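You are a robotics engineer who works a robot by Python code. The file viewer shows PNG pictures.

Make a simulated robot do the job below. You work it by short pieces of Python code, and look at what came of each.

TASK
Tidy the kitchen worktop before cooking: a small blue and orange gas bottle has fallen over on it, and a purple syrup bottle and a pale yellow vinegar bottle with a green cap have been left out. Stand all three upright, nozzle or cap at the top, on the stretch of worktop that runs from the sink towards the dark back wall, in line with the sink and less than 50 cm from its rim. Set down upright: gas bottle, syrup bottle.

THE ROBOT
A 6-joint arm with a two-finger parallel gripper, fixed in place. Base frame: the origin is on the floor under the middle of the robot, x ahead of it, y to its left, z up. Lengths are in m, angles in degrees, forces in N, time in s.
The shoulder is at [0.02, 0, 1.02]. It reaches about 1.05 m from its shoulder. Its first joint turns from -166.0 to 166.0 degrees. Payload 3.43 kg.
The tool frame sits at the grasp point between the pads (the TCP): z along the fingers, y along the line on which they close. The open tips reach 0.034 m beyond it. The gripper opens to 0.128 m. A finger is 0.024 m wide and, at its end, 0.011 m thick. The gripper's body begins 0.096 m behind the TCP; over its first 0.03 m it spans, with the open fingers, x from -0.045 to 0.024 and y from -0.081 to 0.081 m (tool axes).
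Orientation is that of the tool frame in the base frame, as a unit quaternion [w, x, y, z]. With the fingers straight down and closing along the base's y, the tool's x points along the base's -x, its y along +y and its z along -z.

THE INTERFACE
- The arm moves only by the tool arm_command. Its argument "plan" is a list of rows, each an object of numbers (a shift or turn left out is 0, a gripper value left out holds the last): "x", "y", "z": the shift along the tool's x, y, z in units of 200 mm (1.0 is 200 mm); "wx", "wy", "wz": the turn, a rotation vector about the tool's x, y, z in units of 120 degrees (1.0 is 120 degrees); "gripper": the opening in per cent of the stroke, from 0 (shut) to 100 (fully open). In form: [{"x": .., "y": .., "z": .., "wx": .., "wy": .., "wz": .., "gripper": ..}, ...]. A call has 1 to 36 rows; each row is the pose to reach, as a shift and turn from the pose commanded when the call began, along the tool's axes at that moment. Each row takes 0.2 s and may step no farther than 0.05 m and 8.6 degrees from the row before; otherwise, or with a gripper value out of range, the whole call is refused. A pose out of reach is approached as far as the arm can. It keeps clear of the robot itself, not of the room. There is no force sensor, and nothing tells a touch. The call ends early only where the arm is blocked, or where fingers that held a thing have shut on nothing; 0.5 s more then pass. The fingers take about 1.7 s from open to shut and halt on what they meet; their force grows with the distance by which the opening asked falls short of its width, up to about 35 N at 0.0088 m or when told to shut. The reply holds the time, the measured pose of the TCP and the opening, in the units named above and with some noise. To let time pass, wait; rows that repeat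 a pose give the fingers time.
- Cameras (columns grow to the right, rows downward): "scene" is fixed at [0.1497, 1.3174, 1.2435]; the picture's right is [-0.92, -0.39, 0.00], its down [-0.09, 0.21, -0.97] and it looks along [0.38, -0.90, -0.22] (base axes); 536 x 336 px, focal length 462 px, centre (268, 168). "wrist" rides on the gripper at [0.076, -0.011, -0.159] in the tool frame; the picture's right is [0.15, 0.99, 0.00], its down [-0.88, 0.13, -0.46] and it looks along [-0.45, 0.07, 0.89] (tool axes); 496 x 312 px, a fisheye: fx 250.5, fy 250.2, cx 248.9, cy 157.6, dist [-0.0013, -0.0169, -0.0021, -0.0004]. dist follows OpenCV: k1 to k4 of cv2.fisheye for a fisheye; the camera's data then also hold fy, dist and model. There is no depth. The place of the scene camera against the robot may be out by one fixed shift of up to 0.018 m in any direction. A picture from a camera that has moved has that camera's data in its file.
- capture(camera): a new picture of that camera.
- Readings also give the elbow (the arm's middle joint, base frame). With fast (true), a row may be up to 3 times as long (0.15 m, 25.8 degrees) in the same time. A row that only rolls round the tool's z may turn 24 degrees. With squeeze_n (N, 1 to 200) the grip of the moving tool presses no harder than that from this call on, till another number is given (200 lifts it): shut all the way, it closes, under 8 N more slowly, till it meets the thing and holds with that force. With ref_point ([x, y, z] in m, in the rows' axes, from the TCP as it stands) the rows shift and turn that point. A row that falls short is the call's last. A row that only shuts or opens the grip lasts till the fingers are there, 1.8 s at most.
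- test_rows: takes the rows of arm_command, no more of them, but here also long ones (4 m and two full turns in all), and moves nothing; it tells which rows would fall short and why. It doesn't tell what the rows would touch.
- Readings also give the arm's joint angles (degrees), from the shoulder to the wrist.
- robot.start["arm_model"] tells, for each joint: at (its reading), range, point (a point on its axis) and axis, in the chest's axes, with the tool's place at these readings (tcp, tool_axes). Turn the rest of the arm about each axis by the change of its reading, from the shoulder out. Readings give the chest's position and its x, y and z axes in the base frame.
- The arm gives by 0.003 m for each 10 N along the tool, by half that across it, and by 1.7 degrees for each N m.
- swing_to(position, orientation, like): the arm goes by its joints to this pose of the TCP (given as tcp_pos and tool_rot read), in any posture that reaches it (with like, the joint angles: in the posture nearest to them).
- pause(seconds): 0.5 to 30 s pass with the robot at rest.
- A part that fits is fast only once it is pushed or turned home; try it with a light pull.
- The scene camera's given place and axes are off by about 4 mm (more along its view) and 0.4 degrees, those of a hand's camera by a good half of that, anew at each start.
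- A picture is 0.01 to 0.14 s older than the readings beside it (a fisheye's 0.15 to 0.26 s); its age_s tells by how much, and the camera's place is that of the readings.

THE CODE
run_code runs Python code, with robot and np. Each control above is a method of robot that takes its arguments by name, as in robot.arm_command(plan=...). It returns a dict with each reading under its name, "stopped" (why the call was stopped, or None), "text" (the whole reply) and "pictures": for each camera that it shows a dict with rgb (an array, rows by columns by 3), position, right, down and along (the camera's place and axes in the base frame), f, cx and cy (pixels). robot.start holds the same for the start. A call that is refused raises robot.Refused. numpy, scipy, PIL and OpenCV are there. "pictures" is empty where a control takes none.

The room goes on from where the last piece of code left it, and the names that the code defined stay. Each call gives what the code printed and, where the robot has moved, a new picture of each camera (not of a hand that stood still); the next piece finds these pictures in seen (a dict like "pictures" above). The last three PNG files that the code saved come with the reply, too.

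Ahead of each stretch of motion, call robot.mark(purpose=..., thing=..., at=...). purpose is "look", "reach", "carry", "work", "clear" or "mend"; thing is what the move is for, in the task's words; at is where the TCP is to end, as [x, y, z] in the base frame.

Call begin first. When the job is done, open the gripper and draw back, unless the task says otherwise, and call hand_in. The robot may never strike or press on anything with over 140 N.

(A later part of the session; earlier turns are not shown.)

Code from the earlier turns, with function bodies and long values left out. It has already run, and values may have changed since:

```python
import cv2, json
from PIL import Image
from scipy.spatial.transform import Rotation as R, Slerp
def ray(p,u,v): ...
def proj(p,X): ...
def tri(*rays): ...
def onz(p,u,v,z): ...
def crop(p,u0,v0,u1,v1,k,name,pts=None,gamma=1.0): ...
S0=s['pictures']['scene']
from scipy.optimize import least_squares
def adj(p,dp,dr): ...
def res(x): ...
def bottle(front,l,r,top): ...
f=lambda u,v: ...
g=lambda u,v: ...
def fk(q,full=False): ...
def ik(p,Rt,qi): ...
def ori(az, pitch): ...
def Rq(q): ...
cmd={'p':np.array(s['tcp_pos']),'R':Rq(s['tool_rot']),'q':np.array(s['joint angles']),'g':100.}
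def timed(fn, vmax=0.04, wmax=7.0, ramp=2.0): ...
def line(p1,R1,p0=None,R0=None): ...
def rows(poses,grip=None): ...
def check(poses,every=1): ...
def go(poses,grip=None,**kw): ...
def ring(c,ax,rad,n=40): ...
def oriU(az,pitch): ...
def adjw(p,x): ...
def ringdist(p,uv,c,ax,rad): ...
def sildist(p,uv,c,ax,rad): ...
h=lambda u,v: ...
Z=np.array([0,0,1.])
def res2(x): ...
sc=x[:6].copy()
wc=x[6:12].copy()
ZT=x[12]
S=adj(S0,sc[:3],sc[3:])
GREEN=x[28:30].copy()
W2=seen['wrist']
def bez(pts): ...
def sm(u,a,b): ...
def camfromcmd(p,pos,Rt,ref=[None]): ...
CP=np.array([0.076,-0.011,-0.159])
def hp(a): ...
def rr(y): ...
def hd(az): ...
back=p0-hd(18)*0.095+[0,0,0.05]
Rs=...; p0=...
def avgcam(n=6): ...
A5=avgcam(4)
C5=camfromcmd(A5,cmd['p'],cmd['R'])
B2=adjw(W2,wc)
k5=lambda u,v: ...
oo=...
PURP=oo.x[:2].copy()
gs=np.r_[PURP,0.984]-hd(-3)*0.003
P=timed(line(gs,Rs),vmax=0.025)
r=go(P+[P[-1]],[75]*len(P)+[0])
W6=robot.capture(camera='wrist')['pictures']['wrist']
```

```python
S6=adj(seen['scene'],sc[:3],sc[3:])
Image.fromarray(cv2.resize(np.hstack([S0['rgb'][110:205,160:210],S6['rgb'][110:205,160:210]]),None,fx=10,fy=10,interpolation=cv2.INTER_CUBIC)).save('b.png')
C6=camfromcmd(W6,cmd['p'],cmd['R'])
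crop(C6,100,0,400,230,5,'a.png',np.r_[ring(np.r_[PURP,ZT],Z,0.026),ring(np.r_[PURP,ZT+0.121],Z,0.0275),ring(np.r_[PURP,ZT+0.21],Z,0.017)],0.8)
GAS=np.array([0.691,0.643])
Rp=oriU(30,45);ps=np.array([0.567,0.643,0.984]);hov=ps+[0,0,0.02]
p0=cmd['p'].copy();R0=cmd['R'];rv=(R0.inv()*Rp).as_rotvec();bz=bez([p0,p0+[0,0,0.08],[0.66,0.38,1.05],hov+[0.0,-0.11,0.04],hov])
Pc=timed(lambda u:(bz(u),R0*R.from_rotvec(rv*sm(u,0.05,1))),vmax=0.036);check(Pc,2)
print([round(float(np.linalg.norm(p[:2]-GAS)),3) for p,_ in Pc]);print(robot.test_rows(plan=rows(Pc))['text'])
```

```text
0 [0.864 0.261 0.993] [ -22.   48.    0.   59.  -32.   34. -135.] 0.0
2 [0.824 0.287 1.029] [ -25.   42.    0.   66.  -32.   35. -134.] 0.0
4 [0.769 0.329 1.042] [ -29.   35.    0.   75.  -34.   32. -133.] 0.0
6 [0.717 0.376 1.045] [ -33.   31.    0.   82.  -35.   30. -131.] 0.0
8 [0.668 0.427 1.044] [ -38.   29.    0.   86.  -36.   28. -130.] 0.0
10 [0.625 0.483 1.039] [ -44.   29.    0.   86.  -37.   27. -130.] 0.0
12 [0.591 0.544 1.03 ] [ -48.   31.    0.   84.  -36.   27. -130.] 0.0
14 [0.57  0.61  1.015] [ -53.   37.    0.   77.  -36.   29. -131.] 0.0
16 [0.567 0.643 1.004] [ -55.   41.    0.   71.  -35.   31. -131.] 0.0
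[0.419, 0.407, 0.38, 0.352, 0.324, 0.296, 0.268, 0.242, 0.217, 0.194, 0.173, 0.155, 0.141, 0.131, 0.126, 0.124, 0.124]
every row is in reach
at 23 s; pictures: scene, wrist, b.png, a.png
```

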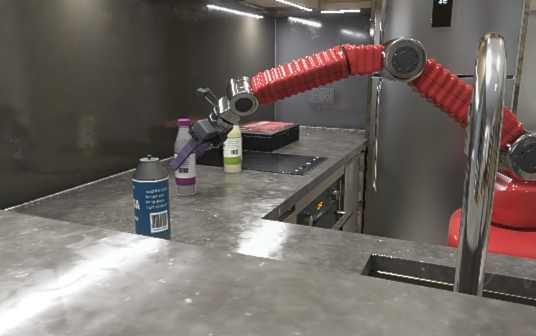

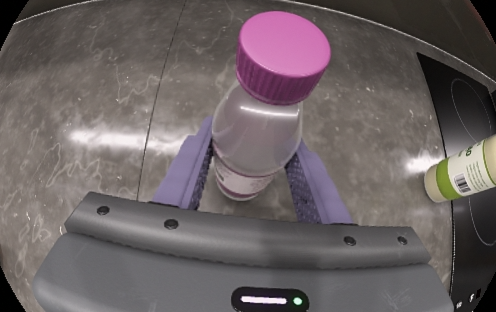

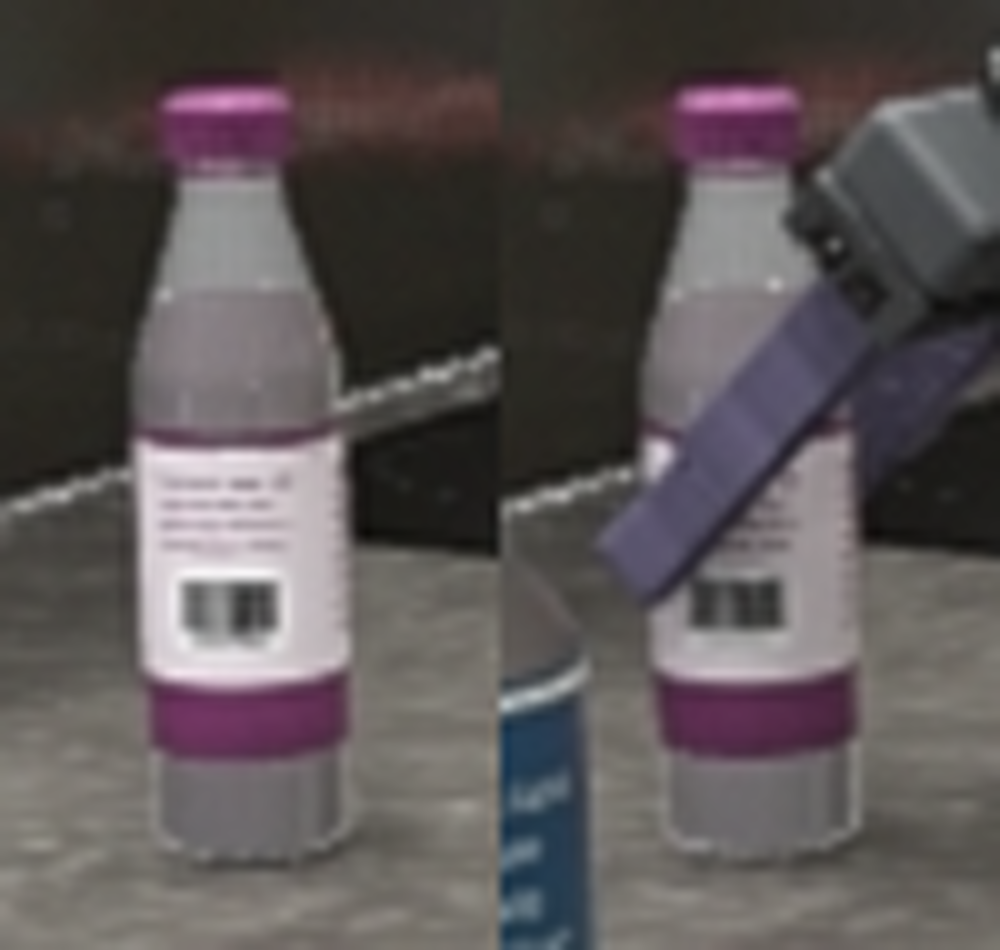

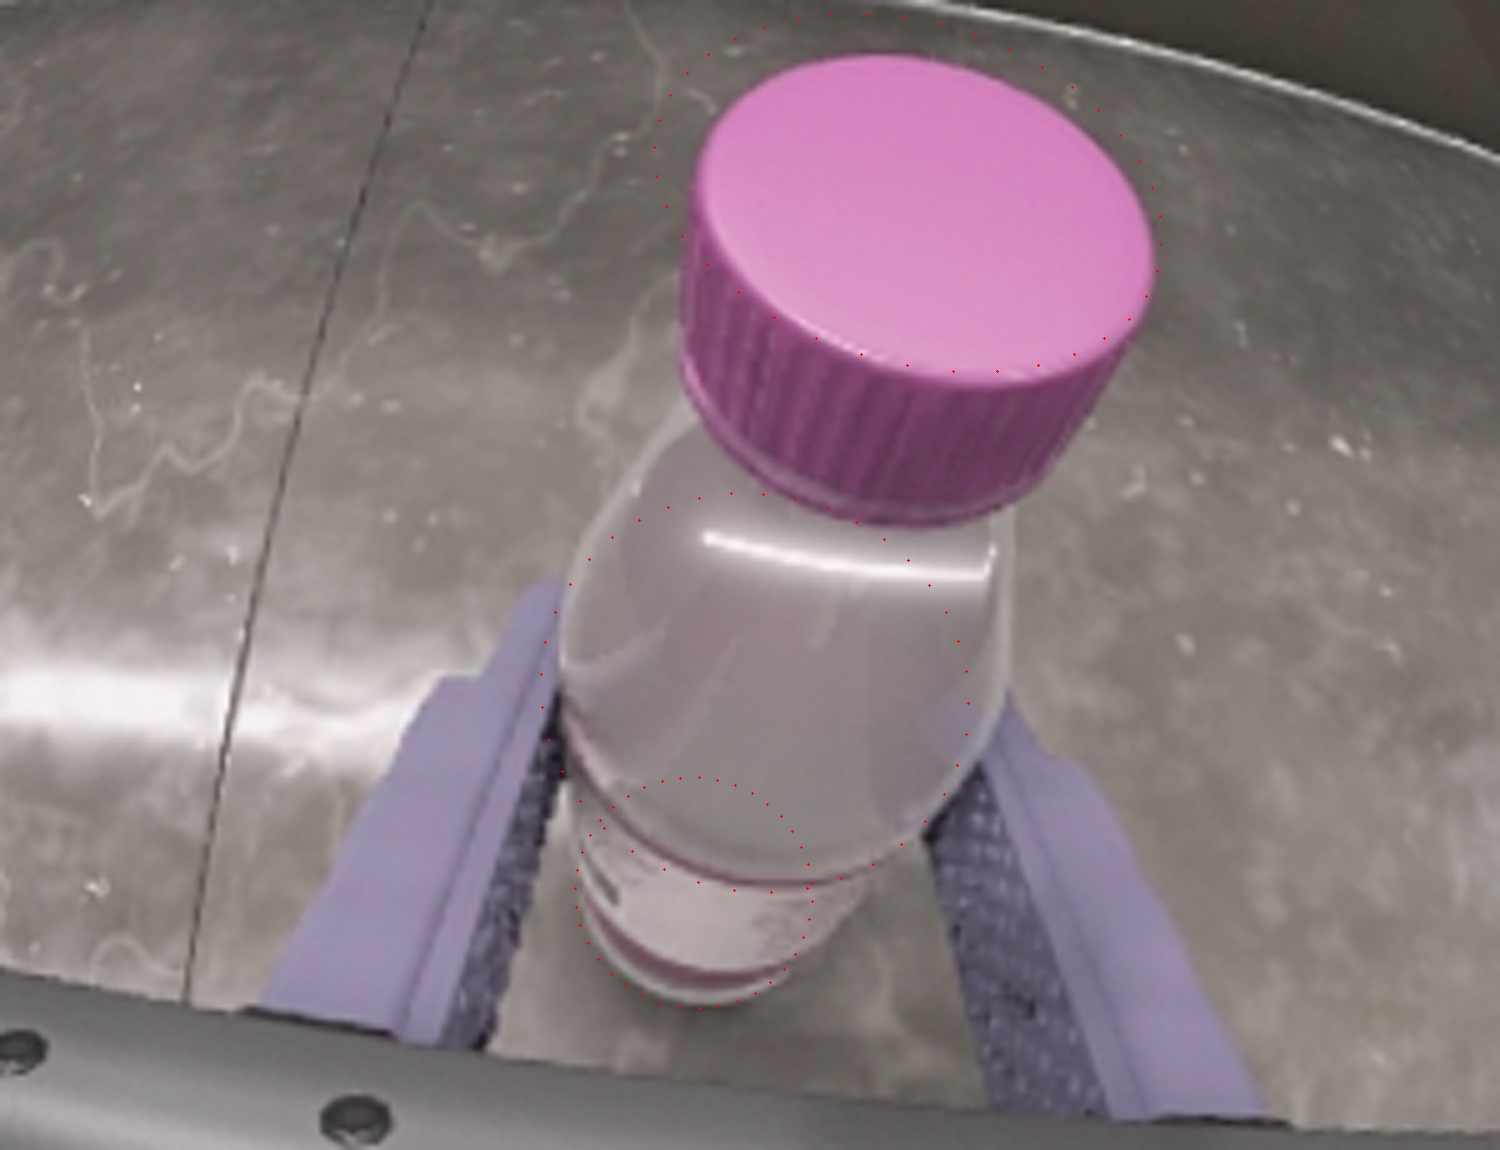

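```python
robot.mark(purpose='carry',thing='syrup bottle',at=ps.tolist())
r=go(Pc+[(ps+[0,0,dz],Rp) for dz in(0.011,0.004,0.001,-0.0007)])
```

```text
t 27.9 tcp [0.5671, 0.6443, 0.9836] err [0.0001 0.0013 0.0003] [ 0.08 -0.14 -0.12] grip 0.0548 stopped None [-54.7, 41.9, 0.0, 72.1, -37.7, 29.0, -127.8]
at 28 s; pictures: scene, wrist
```

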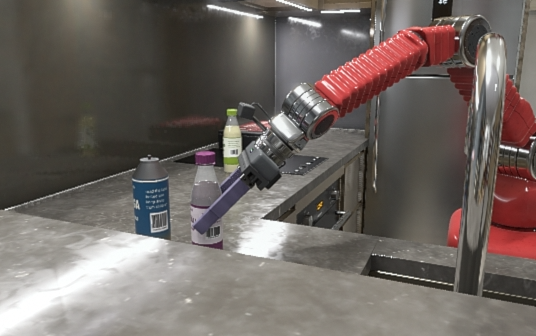

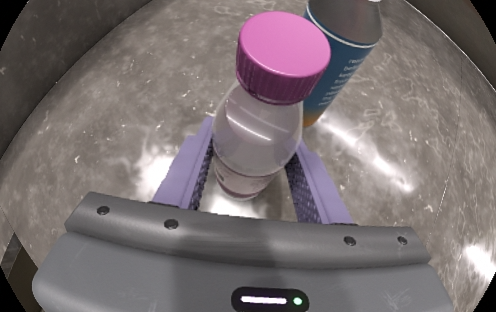

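```python
p0=cmd['p'].copy();back=p0-hd(30)*0.09+[0,0,0.04]
robot.mark(purpose='clear',thing='syrup bottle',at=back.tolist())
P=timed(line(back,cmd['R'],p0),vmax=0.035,ramp=1.5)
r=go([(p0,cmd['R'])]+P,77)
if r['stopped'] is None:
    Rv=oriU(-23,45);gv=np.r_[GREEN,0.984];pre=gv-hd(-23)*0.095+[0,0,0.025]
    p0=cmd['p'].copy();R0=cmd['R'];rv=(R0.inv()*Rv).as_rotvec();bz=bez([p0,p0+[0.07,-0.2,0.02],pre-hd(-50)*0.16+[0,0,0.04],pre])
    P=timed(lambda u:(bz(u),R0*R.from_rotvec(rv*u)),vmax=0.044);check(P,2)
    t_=robot.test_rows(plan=rows(P))['text'];print(t_);assert 'every row' in t_
    robot.mark(purpose='reach',thing='vinegar bottle',at=gv.tolist())
    r=go(P)
    W7=robot.capture(camera='wrist')['pictures']['wrist'];C7=camfromcmd(W7,cmd['p'],cmd['R'])
    crop(C7,100,0,400,230,5,'a.png',np.r_[ring(np.r_[GREEN,ZT],Z,0.028),ring(np.r_[GREEN,ZT+0.121],Z,0.0296),ring(np.r_[GREEN,ZT+0.21],Z,0.016)],0.8)
```

```text
t 30.4 tcp [0.4881, 0.5972, 1.0244] err [-0.001  -0.0008  0.0011] [ 0.08 -0.14 -0.12] grip 0.0987 stopped None [-58.3, 28.0, 0.0, 89.5, -45.1, 28.4, -117.7]
0 [0.493 0.588 1.024] [ -58.   27.    0.   90.  -45.   28. -117.] 0.0
2 [0.518 0.519 1.03 ] [ -53.   23.    0.   97.  -48.   28. -113.] 0.0
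4 [0.549 0.441 1.035] [ -47.   18.    0.  102.  -51.   27. -111.] 0.0
6 [0.582 0.364 1.038] [ -40.   16.    0.  106.  -51.   26. -110.] 0.0
8 [0.617 0.288 1.039] [ -33.   15.    0.  107.  -51.   25. -111.] 0.0
10 [0.654 0.213 1.037] [ -25.   15.    0.  107.  -50.   24. -113.] 0.0
12 [0.694 0.139 1.033] [ -18.   18.    0.  104.  -49.   24. -115.] 0.0
14 [0.737 0.067 1.024] [ -12.   23.    0.   98.  -47.   25. -116.] 0.0
16 [0.78  0.009 1.011] [  -7.   29.    0.   90.  -47.   28. -115.] 0.0
17 [0.786 0.001 1.009] [  -7.   30.    0.   88.  -47.   29. -115.] 0.0
every row is in reach
t 34.6 tcp [0.7827, -0.0002, 1.0098] err [-0.0033 -0.001   0.0008] [-0.29  0.04 -0.1 ] grip 0.0987 stopped None [-6.6, 29.8, 0.0, 88.8, -47.0, 28.7, -115.0]
at 35 s; pictures: scene, wrist, a.png
```

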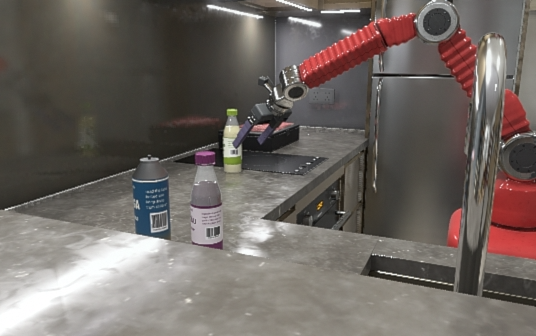

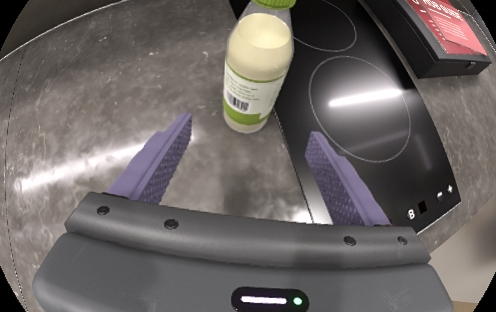

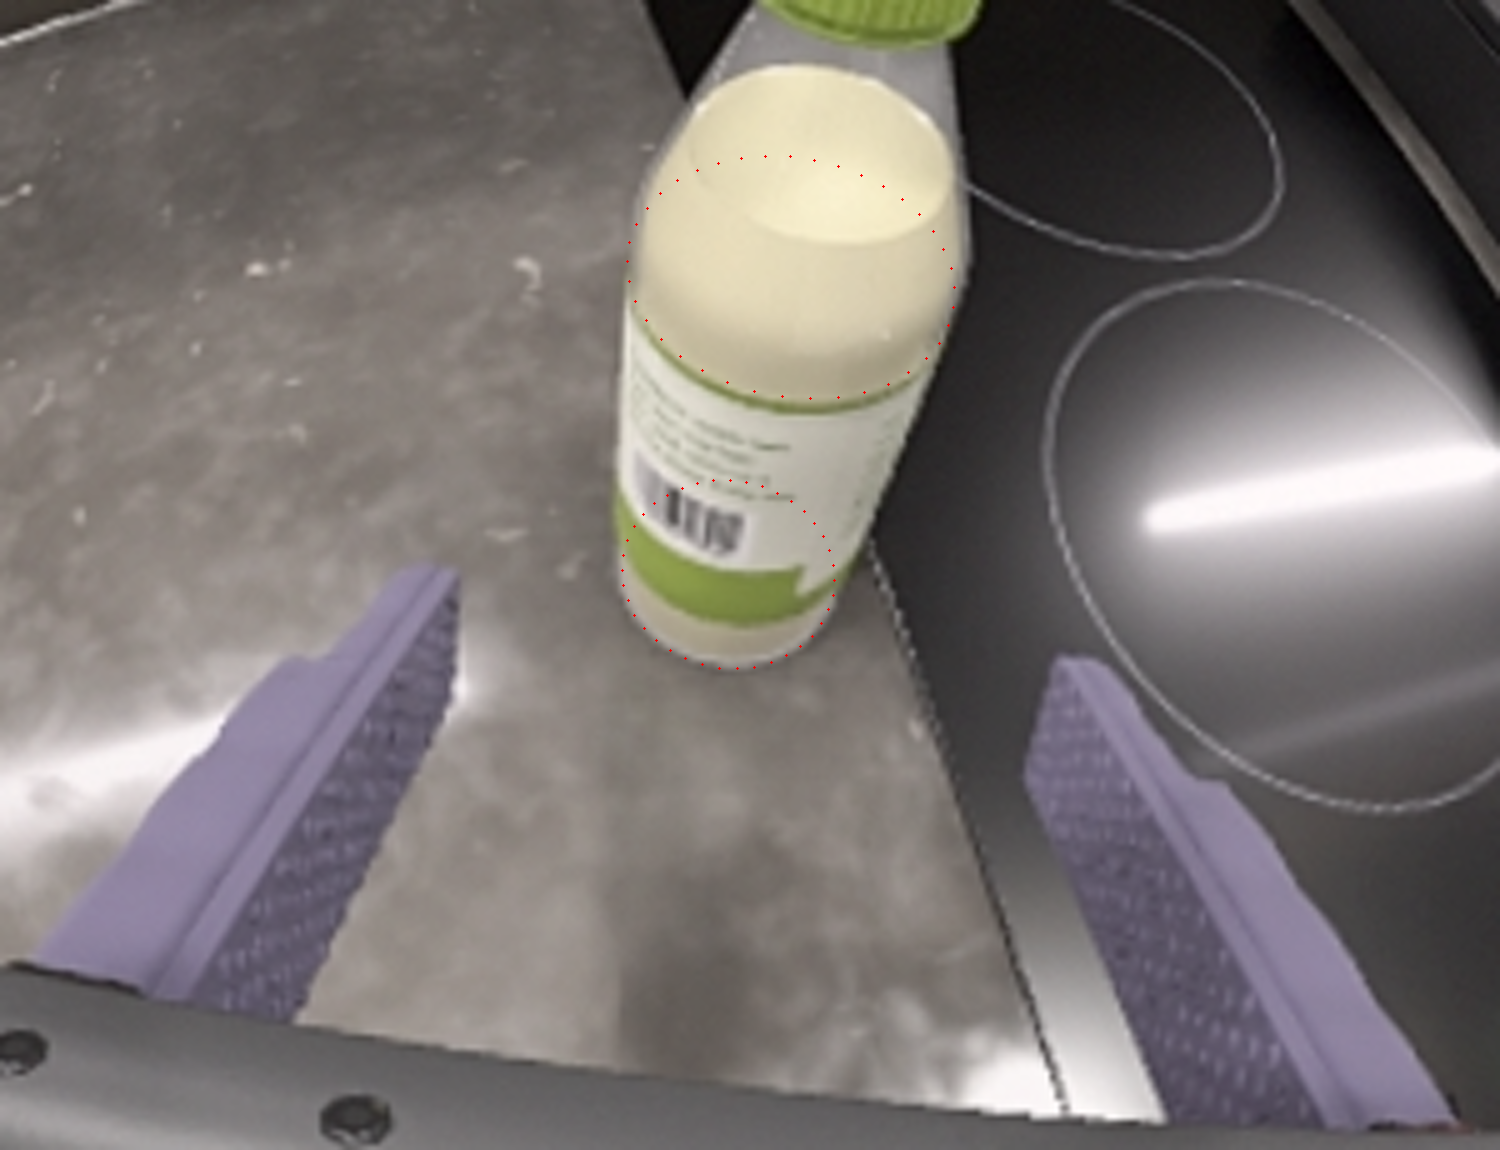

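```python
gv=np.r_[GREEN,0.984]-hd(-23)*0.003+hd(67)*0.001
robot.mark(purpose='reach',thing='vinegar bottle',at=gv.tolist())
P=timed(line(gv,Rv),vmax=0.025)
r=go(P+[P[-1]],[77]*len(P)+[0])
SYR=np.array([0.570,0.645])
Rp=oriU(35,45);pv=np.array([0.447,0.643,0.984]);hov=pv+[0,0,0.02]
p0=cmd['p'].copy();R0=cmd['R'];rv=(R0.inv()*Rp).as_rotvec();bz=bez([p0,p0+[0,0,0.10],[0.62,0.30,1.06],hov+[0.02,-0.14,0.05],hov])
Pc=timed(lambda u:(bz(u),R0*R.from_rotvec(rv*sm(u,0.05,1))),vmax=0.04);check(Pc,2)
print([round(float(np.linalg.norm(p[:2]-SYR)),3) for p,_ in Pc]);print(robot.test_rows(plan=rows(Pc))['text'])
```

```text
t 37.8 tcp [0.8688, -0.0338, 0.9869] err [-0.0023  0.0005  0.0029] [-0.1   0.16  0.1 ] grip 0.0588 stopped None [-3.0, 43.1, 0.0, 69.7, -37.4, 30.9, -127.8]
0 [ 0.87  -0.033  0.994] [  -3.   43.    0.   69.  -36.   31. -129.] 0.0
2 [0.837 0.011 1.032] [  -6.   36.    0.   75.  -37.   33. -128.] 0.0
4 [0.79  0.074 1.047] [ -11.   29.    0.   85.  -39.   31. -126.] 0.0
6 [0.744 0.137 1.054] [ -17.   23.    0.   92.  -41.   29. -124.] 0.0
8 [0.697 0.201 1.057] [ -23.   19.    0.   98.  -43.   27. -122.] 0.0
10 [0.651 0.266 1.056] [ -29.   16.    0.  103.  -44.   26. -120.] 0.0
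12 [0.606 0.331 1.054] [ -36.   15.    0.  105.  -45.   25. -119.] 0.0
14 [0.562 0.397 1.049] [ -43.   15.    0.  106.  -46.   25. -118.] 0.0
16 [0.521 0.465 1.042] [ -49.   17.    0.  104.  -47.   24. -117.] 0.0
18 [0.484 0.534 1.032] [ -55.   20.    0.  100.  -47.   24. -118.] 0.0
20 [0.455 0.606 1.016] [ -60.   26.    0.   93.  -46.   25. -118.] 0.0
22 [0.447 0.643 1.004] [ -62.   31.    0.   88.  -46.   27. -117.] 0.0
[0.741, 0.723, 0.688, 0.65, 0.612, 0.575, 0.537, 0.499, 0.462, 0.424, 0.388, 0.351, 0.316, 0.281, 0.248, 0.216, 0.187, 0.161, 0.141, 0.127, 0.121, 0.122, 0.123]
every row is in reach
at 38 s; pictures: scene, wrist
```

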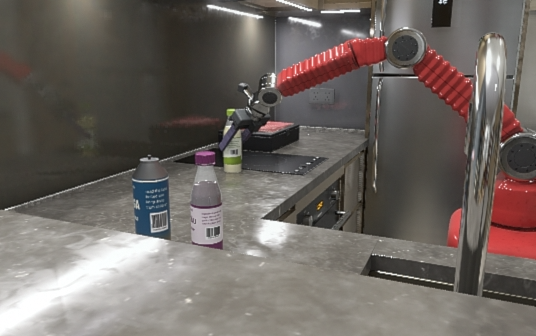

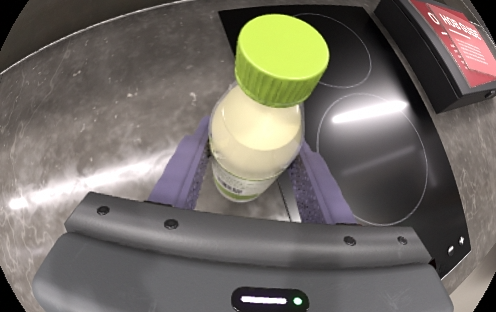

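```python
def avgtcp(n=5):
    L=[robot.capture(camera='wrist') for _ in range(n)]
    return np.mean([l['pictures']['wrist']['position'] for l in L],0)-cmd['R'].apply(CP)
print('at pick',avgtcp(4),cmd['p'])
robot.mark(purpose='carry',thing='vinegar bottle',at=pv.tolist())
r=go(Pc+[(pv+[0,0,dz],Rp) for dz in(0.011,0.005,0.0015,0.0)])
print('at place',avgtcp(4),cmd['p'])
```

```text
at pick [ 0.8712 -0.0348  0.9859] [ 0.8711 -0.0343  0.984 ]
t 43.6 tcp [0.4462, 0.6426, 0.985] err [-0.0008 -0.0004  0.001 ] [-0.04  0.02 -0.26] grip 0.0588 stopped None [-62.6, 31.8, 0.0, 89.3, -49.3, 25.6, -113.3]
at place [0.446  0.6421 0.9861] [0.447 0.643 0.984]
at 44 s; pictures: scene, wrist
```

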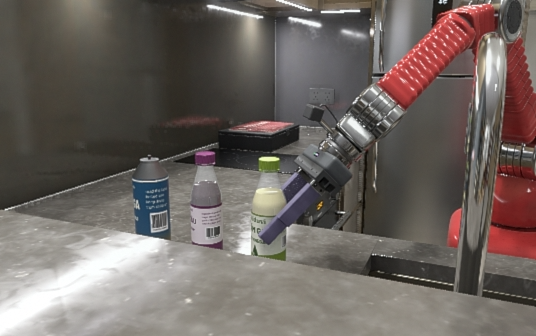

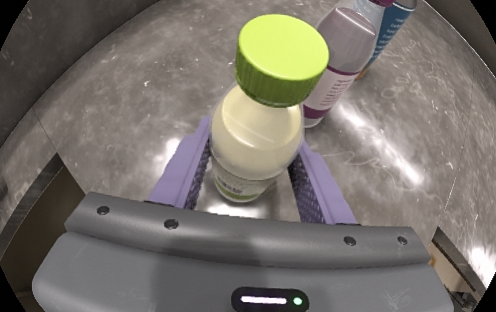

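```python
p0=cmd['p'].copy();back=p0-hd(35)*0.10+[0.0,-0.07,0.10]
bz=bez([p0,p0-hd(35)*0.10+[0,0,0.05],back]);R0=cmd['R']
P=timed(lambda u:(bz(u),R0),vmax=0.033,ramp=1.5);check(P)
t_=robot.test_rows(plan=rows(P))['text'];print(t_);assert 'every row' in t_
robot.mark(purpose='clear',thing='vinegar bottle',at=back.tolist())
r=go([(p0,R0)]+P,[80]+[100]*len(P))
W8=robot.capture(camera='wrist')['pictures']['wrist'];C8=camfromcmd(W8,cmd['p'],cmd['R']);S8=adj(robot.capture(camera='scene')['pictures']['scene'],sc[:3],sc[3:])
VIN=pv[:2]+hd(35)[:2]*0.003
pts=np.r_[ring(np.r_[VIN,ZT],Z,0.028),ring(np.r_[VIN,ZT+0.21],Z,0.016),ring(np.r_[SYR,ZT],Z,0.026),ring(np.r_[SYR,ZT+0.21],Z,0.016),ring(np.r_[GAS,ZT],Z,0.033),ring(np.r_[GAS,ZT+0.152],Z,0.033),np.linspace([0.305,0.476,ZT],[0.305,0.846,ZT],60)]
crop(C8,0,0,496,312,3,'a.png',pts,0.8);crop(S8,100,100,420,300,5,'b.png',pts,0.8)
```

```text
0 [0.44  0.638 0.988] [ -63.   31.    0.   91.  -50.   26. -113.] 0.0
1 [0.421 0.623 1.001] [ -64.   27.    0.   95.  -51.   26. -111.] 0.0
2 [0.404 0.606 1.015] [ -65.   23.    0.   99.  -51.   27. -110.] 0.0
3 [0.389 0.587 1.03 ] [ -65.   19.    0.  102.  -51.   27. -110.] 0.0
4 [0.377 0.567 1.046] [ -65.   15.    0.  105.  -50.   28. -111.] 0.0
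5 [0.369 0.546 1.062] [ -65.   11.    0.  108.  -48.   28. -113.] 0.0
6 [0.365 0.523 1.079] [ -65.    8.    0.  110.  -46.   29. -116.] 0.0
7 [0.365 0.516 1.084] [ -64.    6.    0.  111.  -45.   29. -117.] 0.0
every row is in reach
t 46.8 tcp [0.3639, 0.5154, 1.0868] err [-0.0012 -0.0002  0.0028] [-0.09  0.08  0.13] grip 0.1279 stopped None [-64.4, 6.2, 0.0, 110.7, -44.4, 29.6, -117.8]
at 47 s; pictures: scene, wrist, a.png, b.png
```

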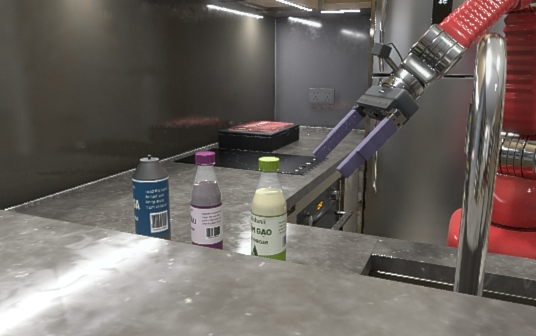

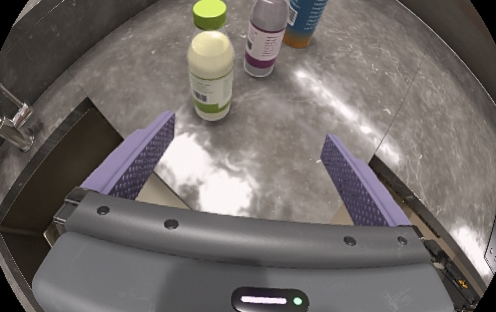

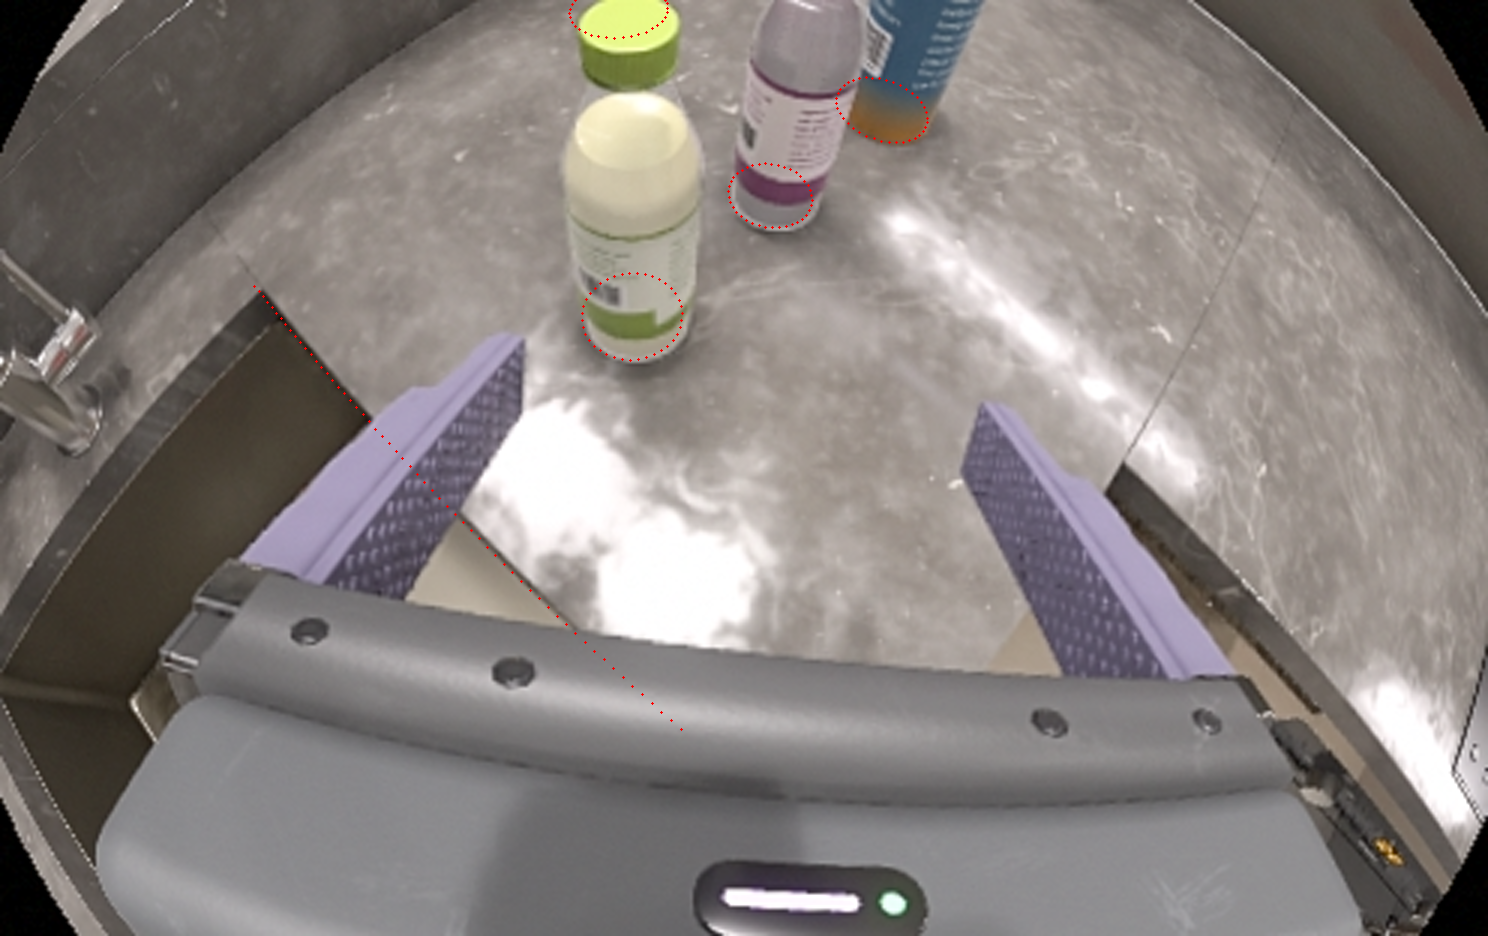

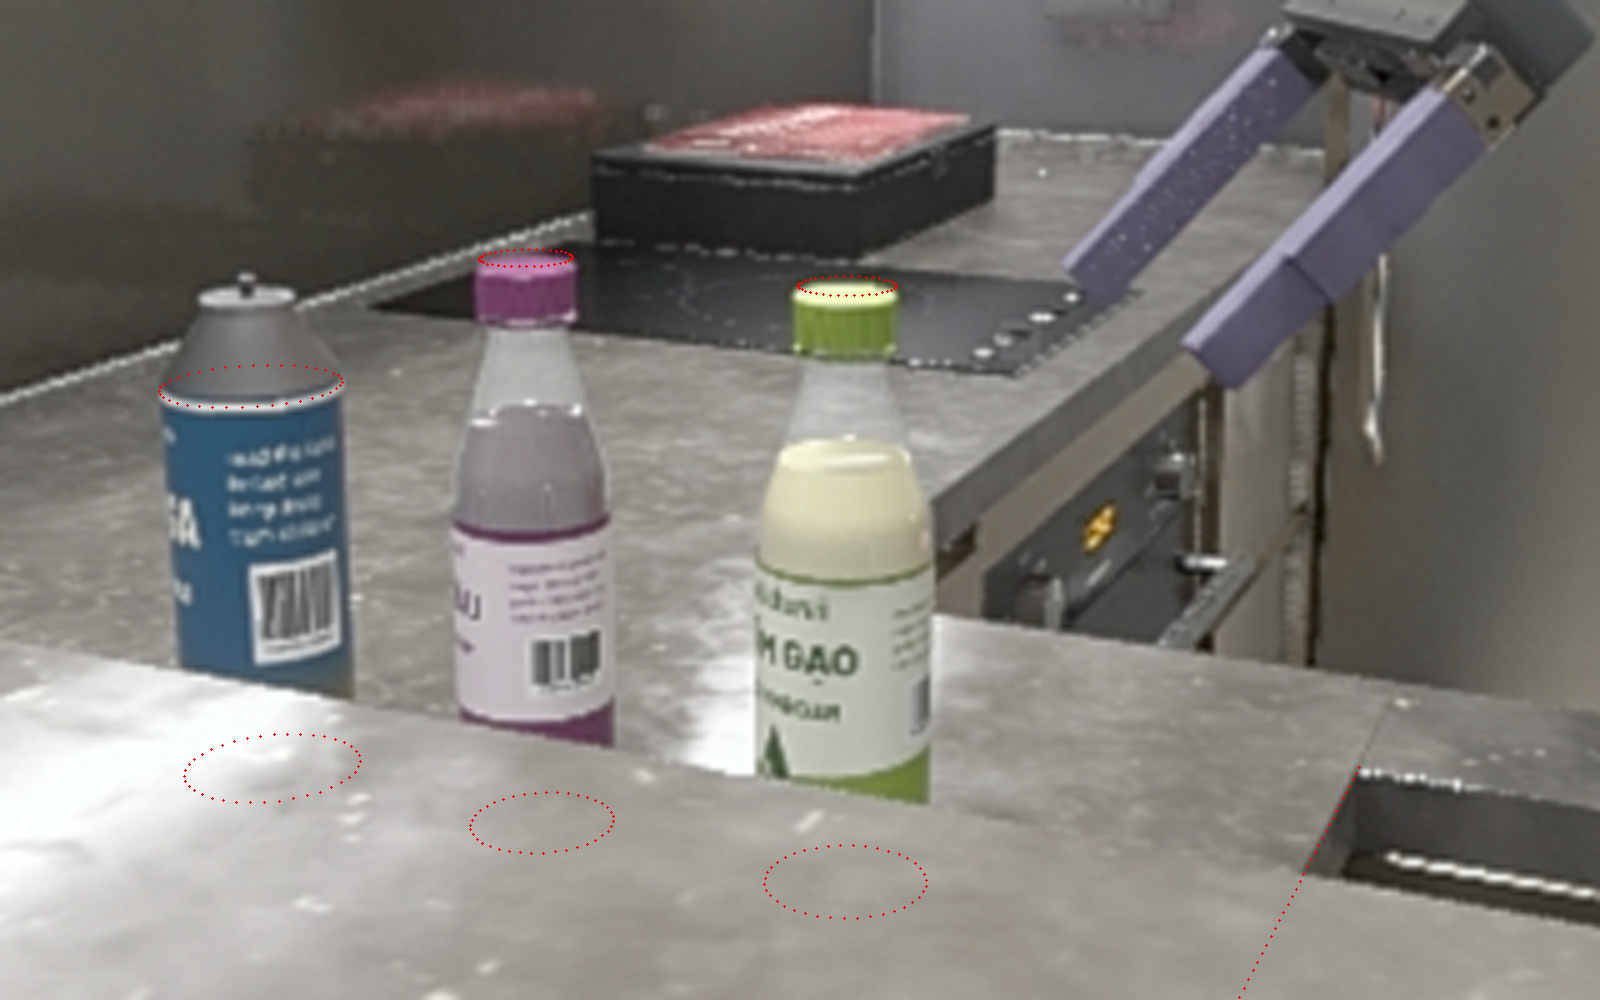

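Request:
hand_in()

```text
Handed in.
```

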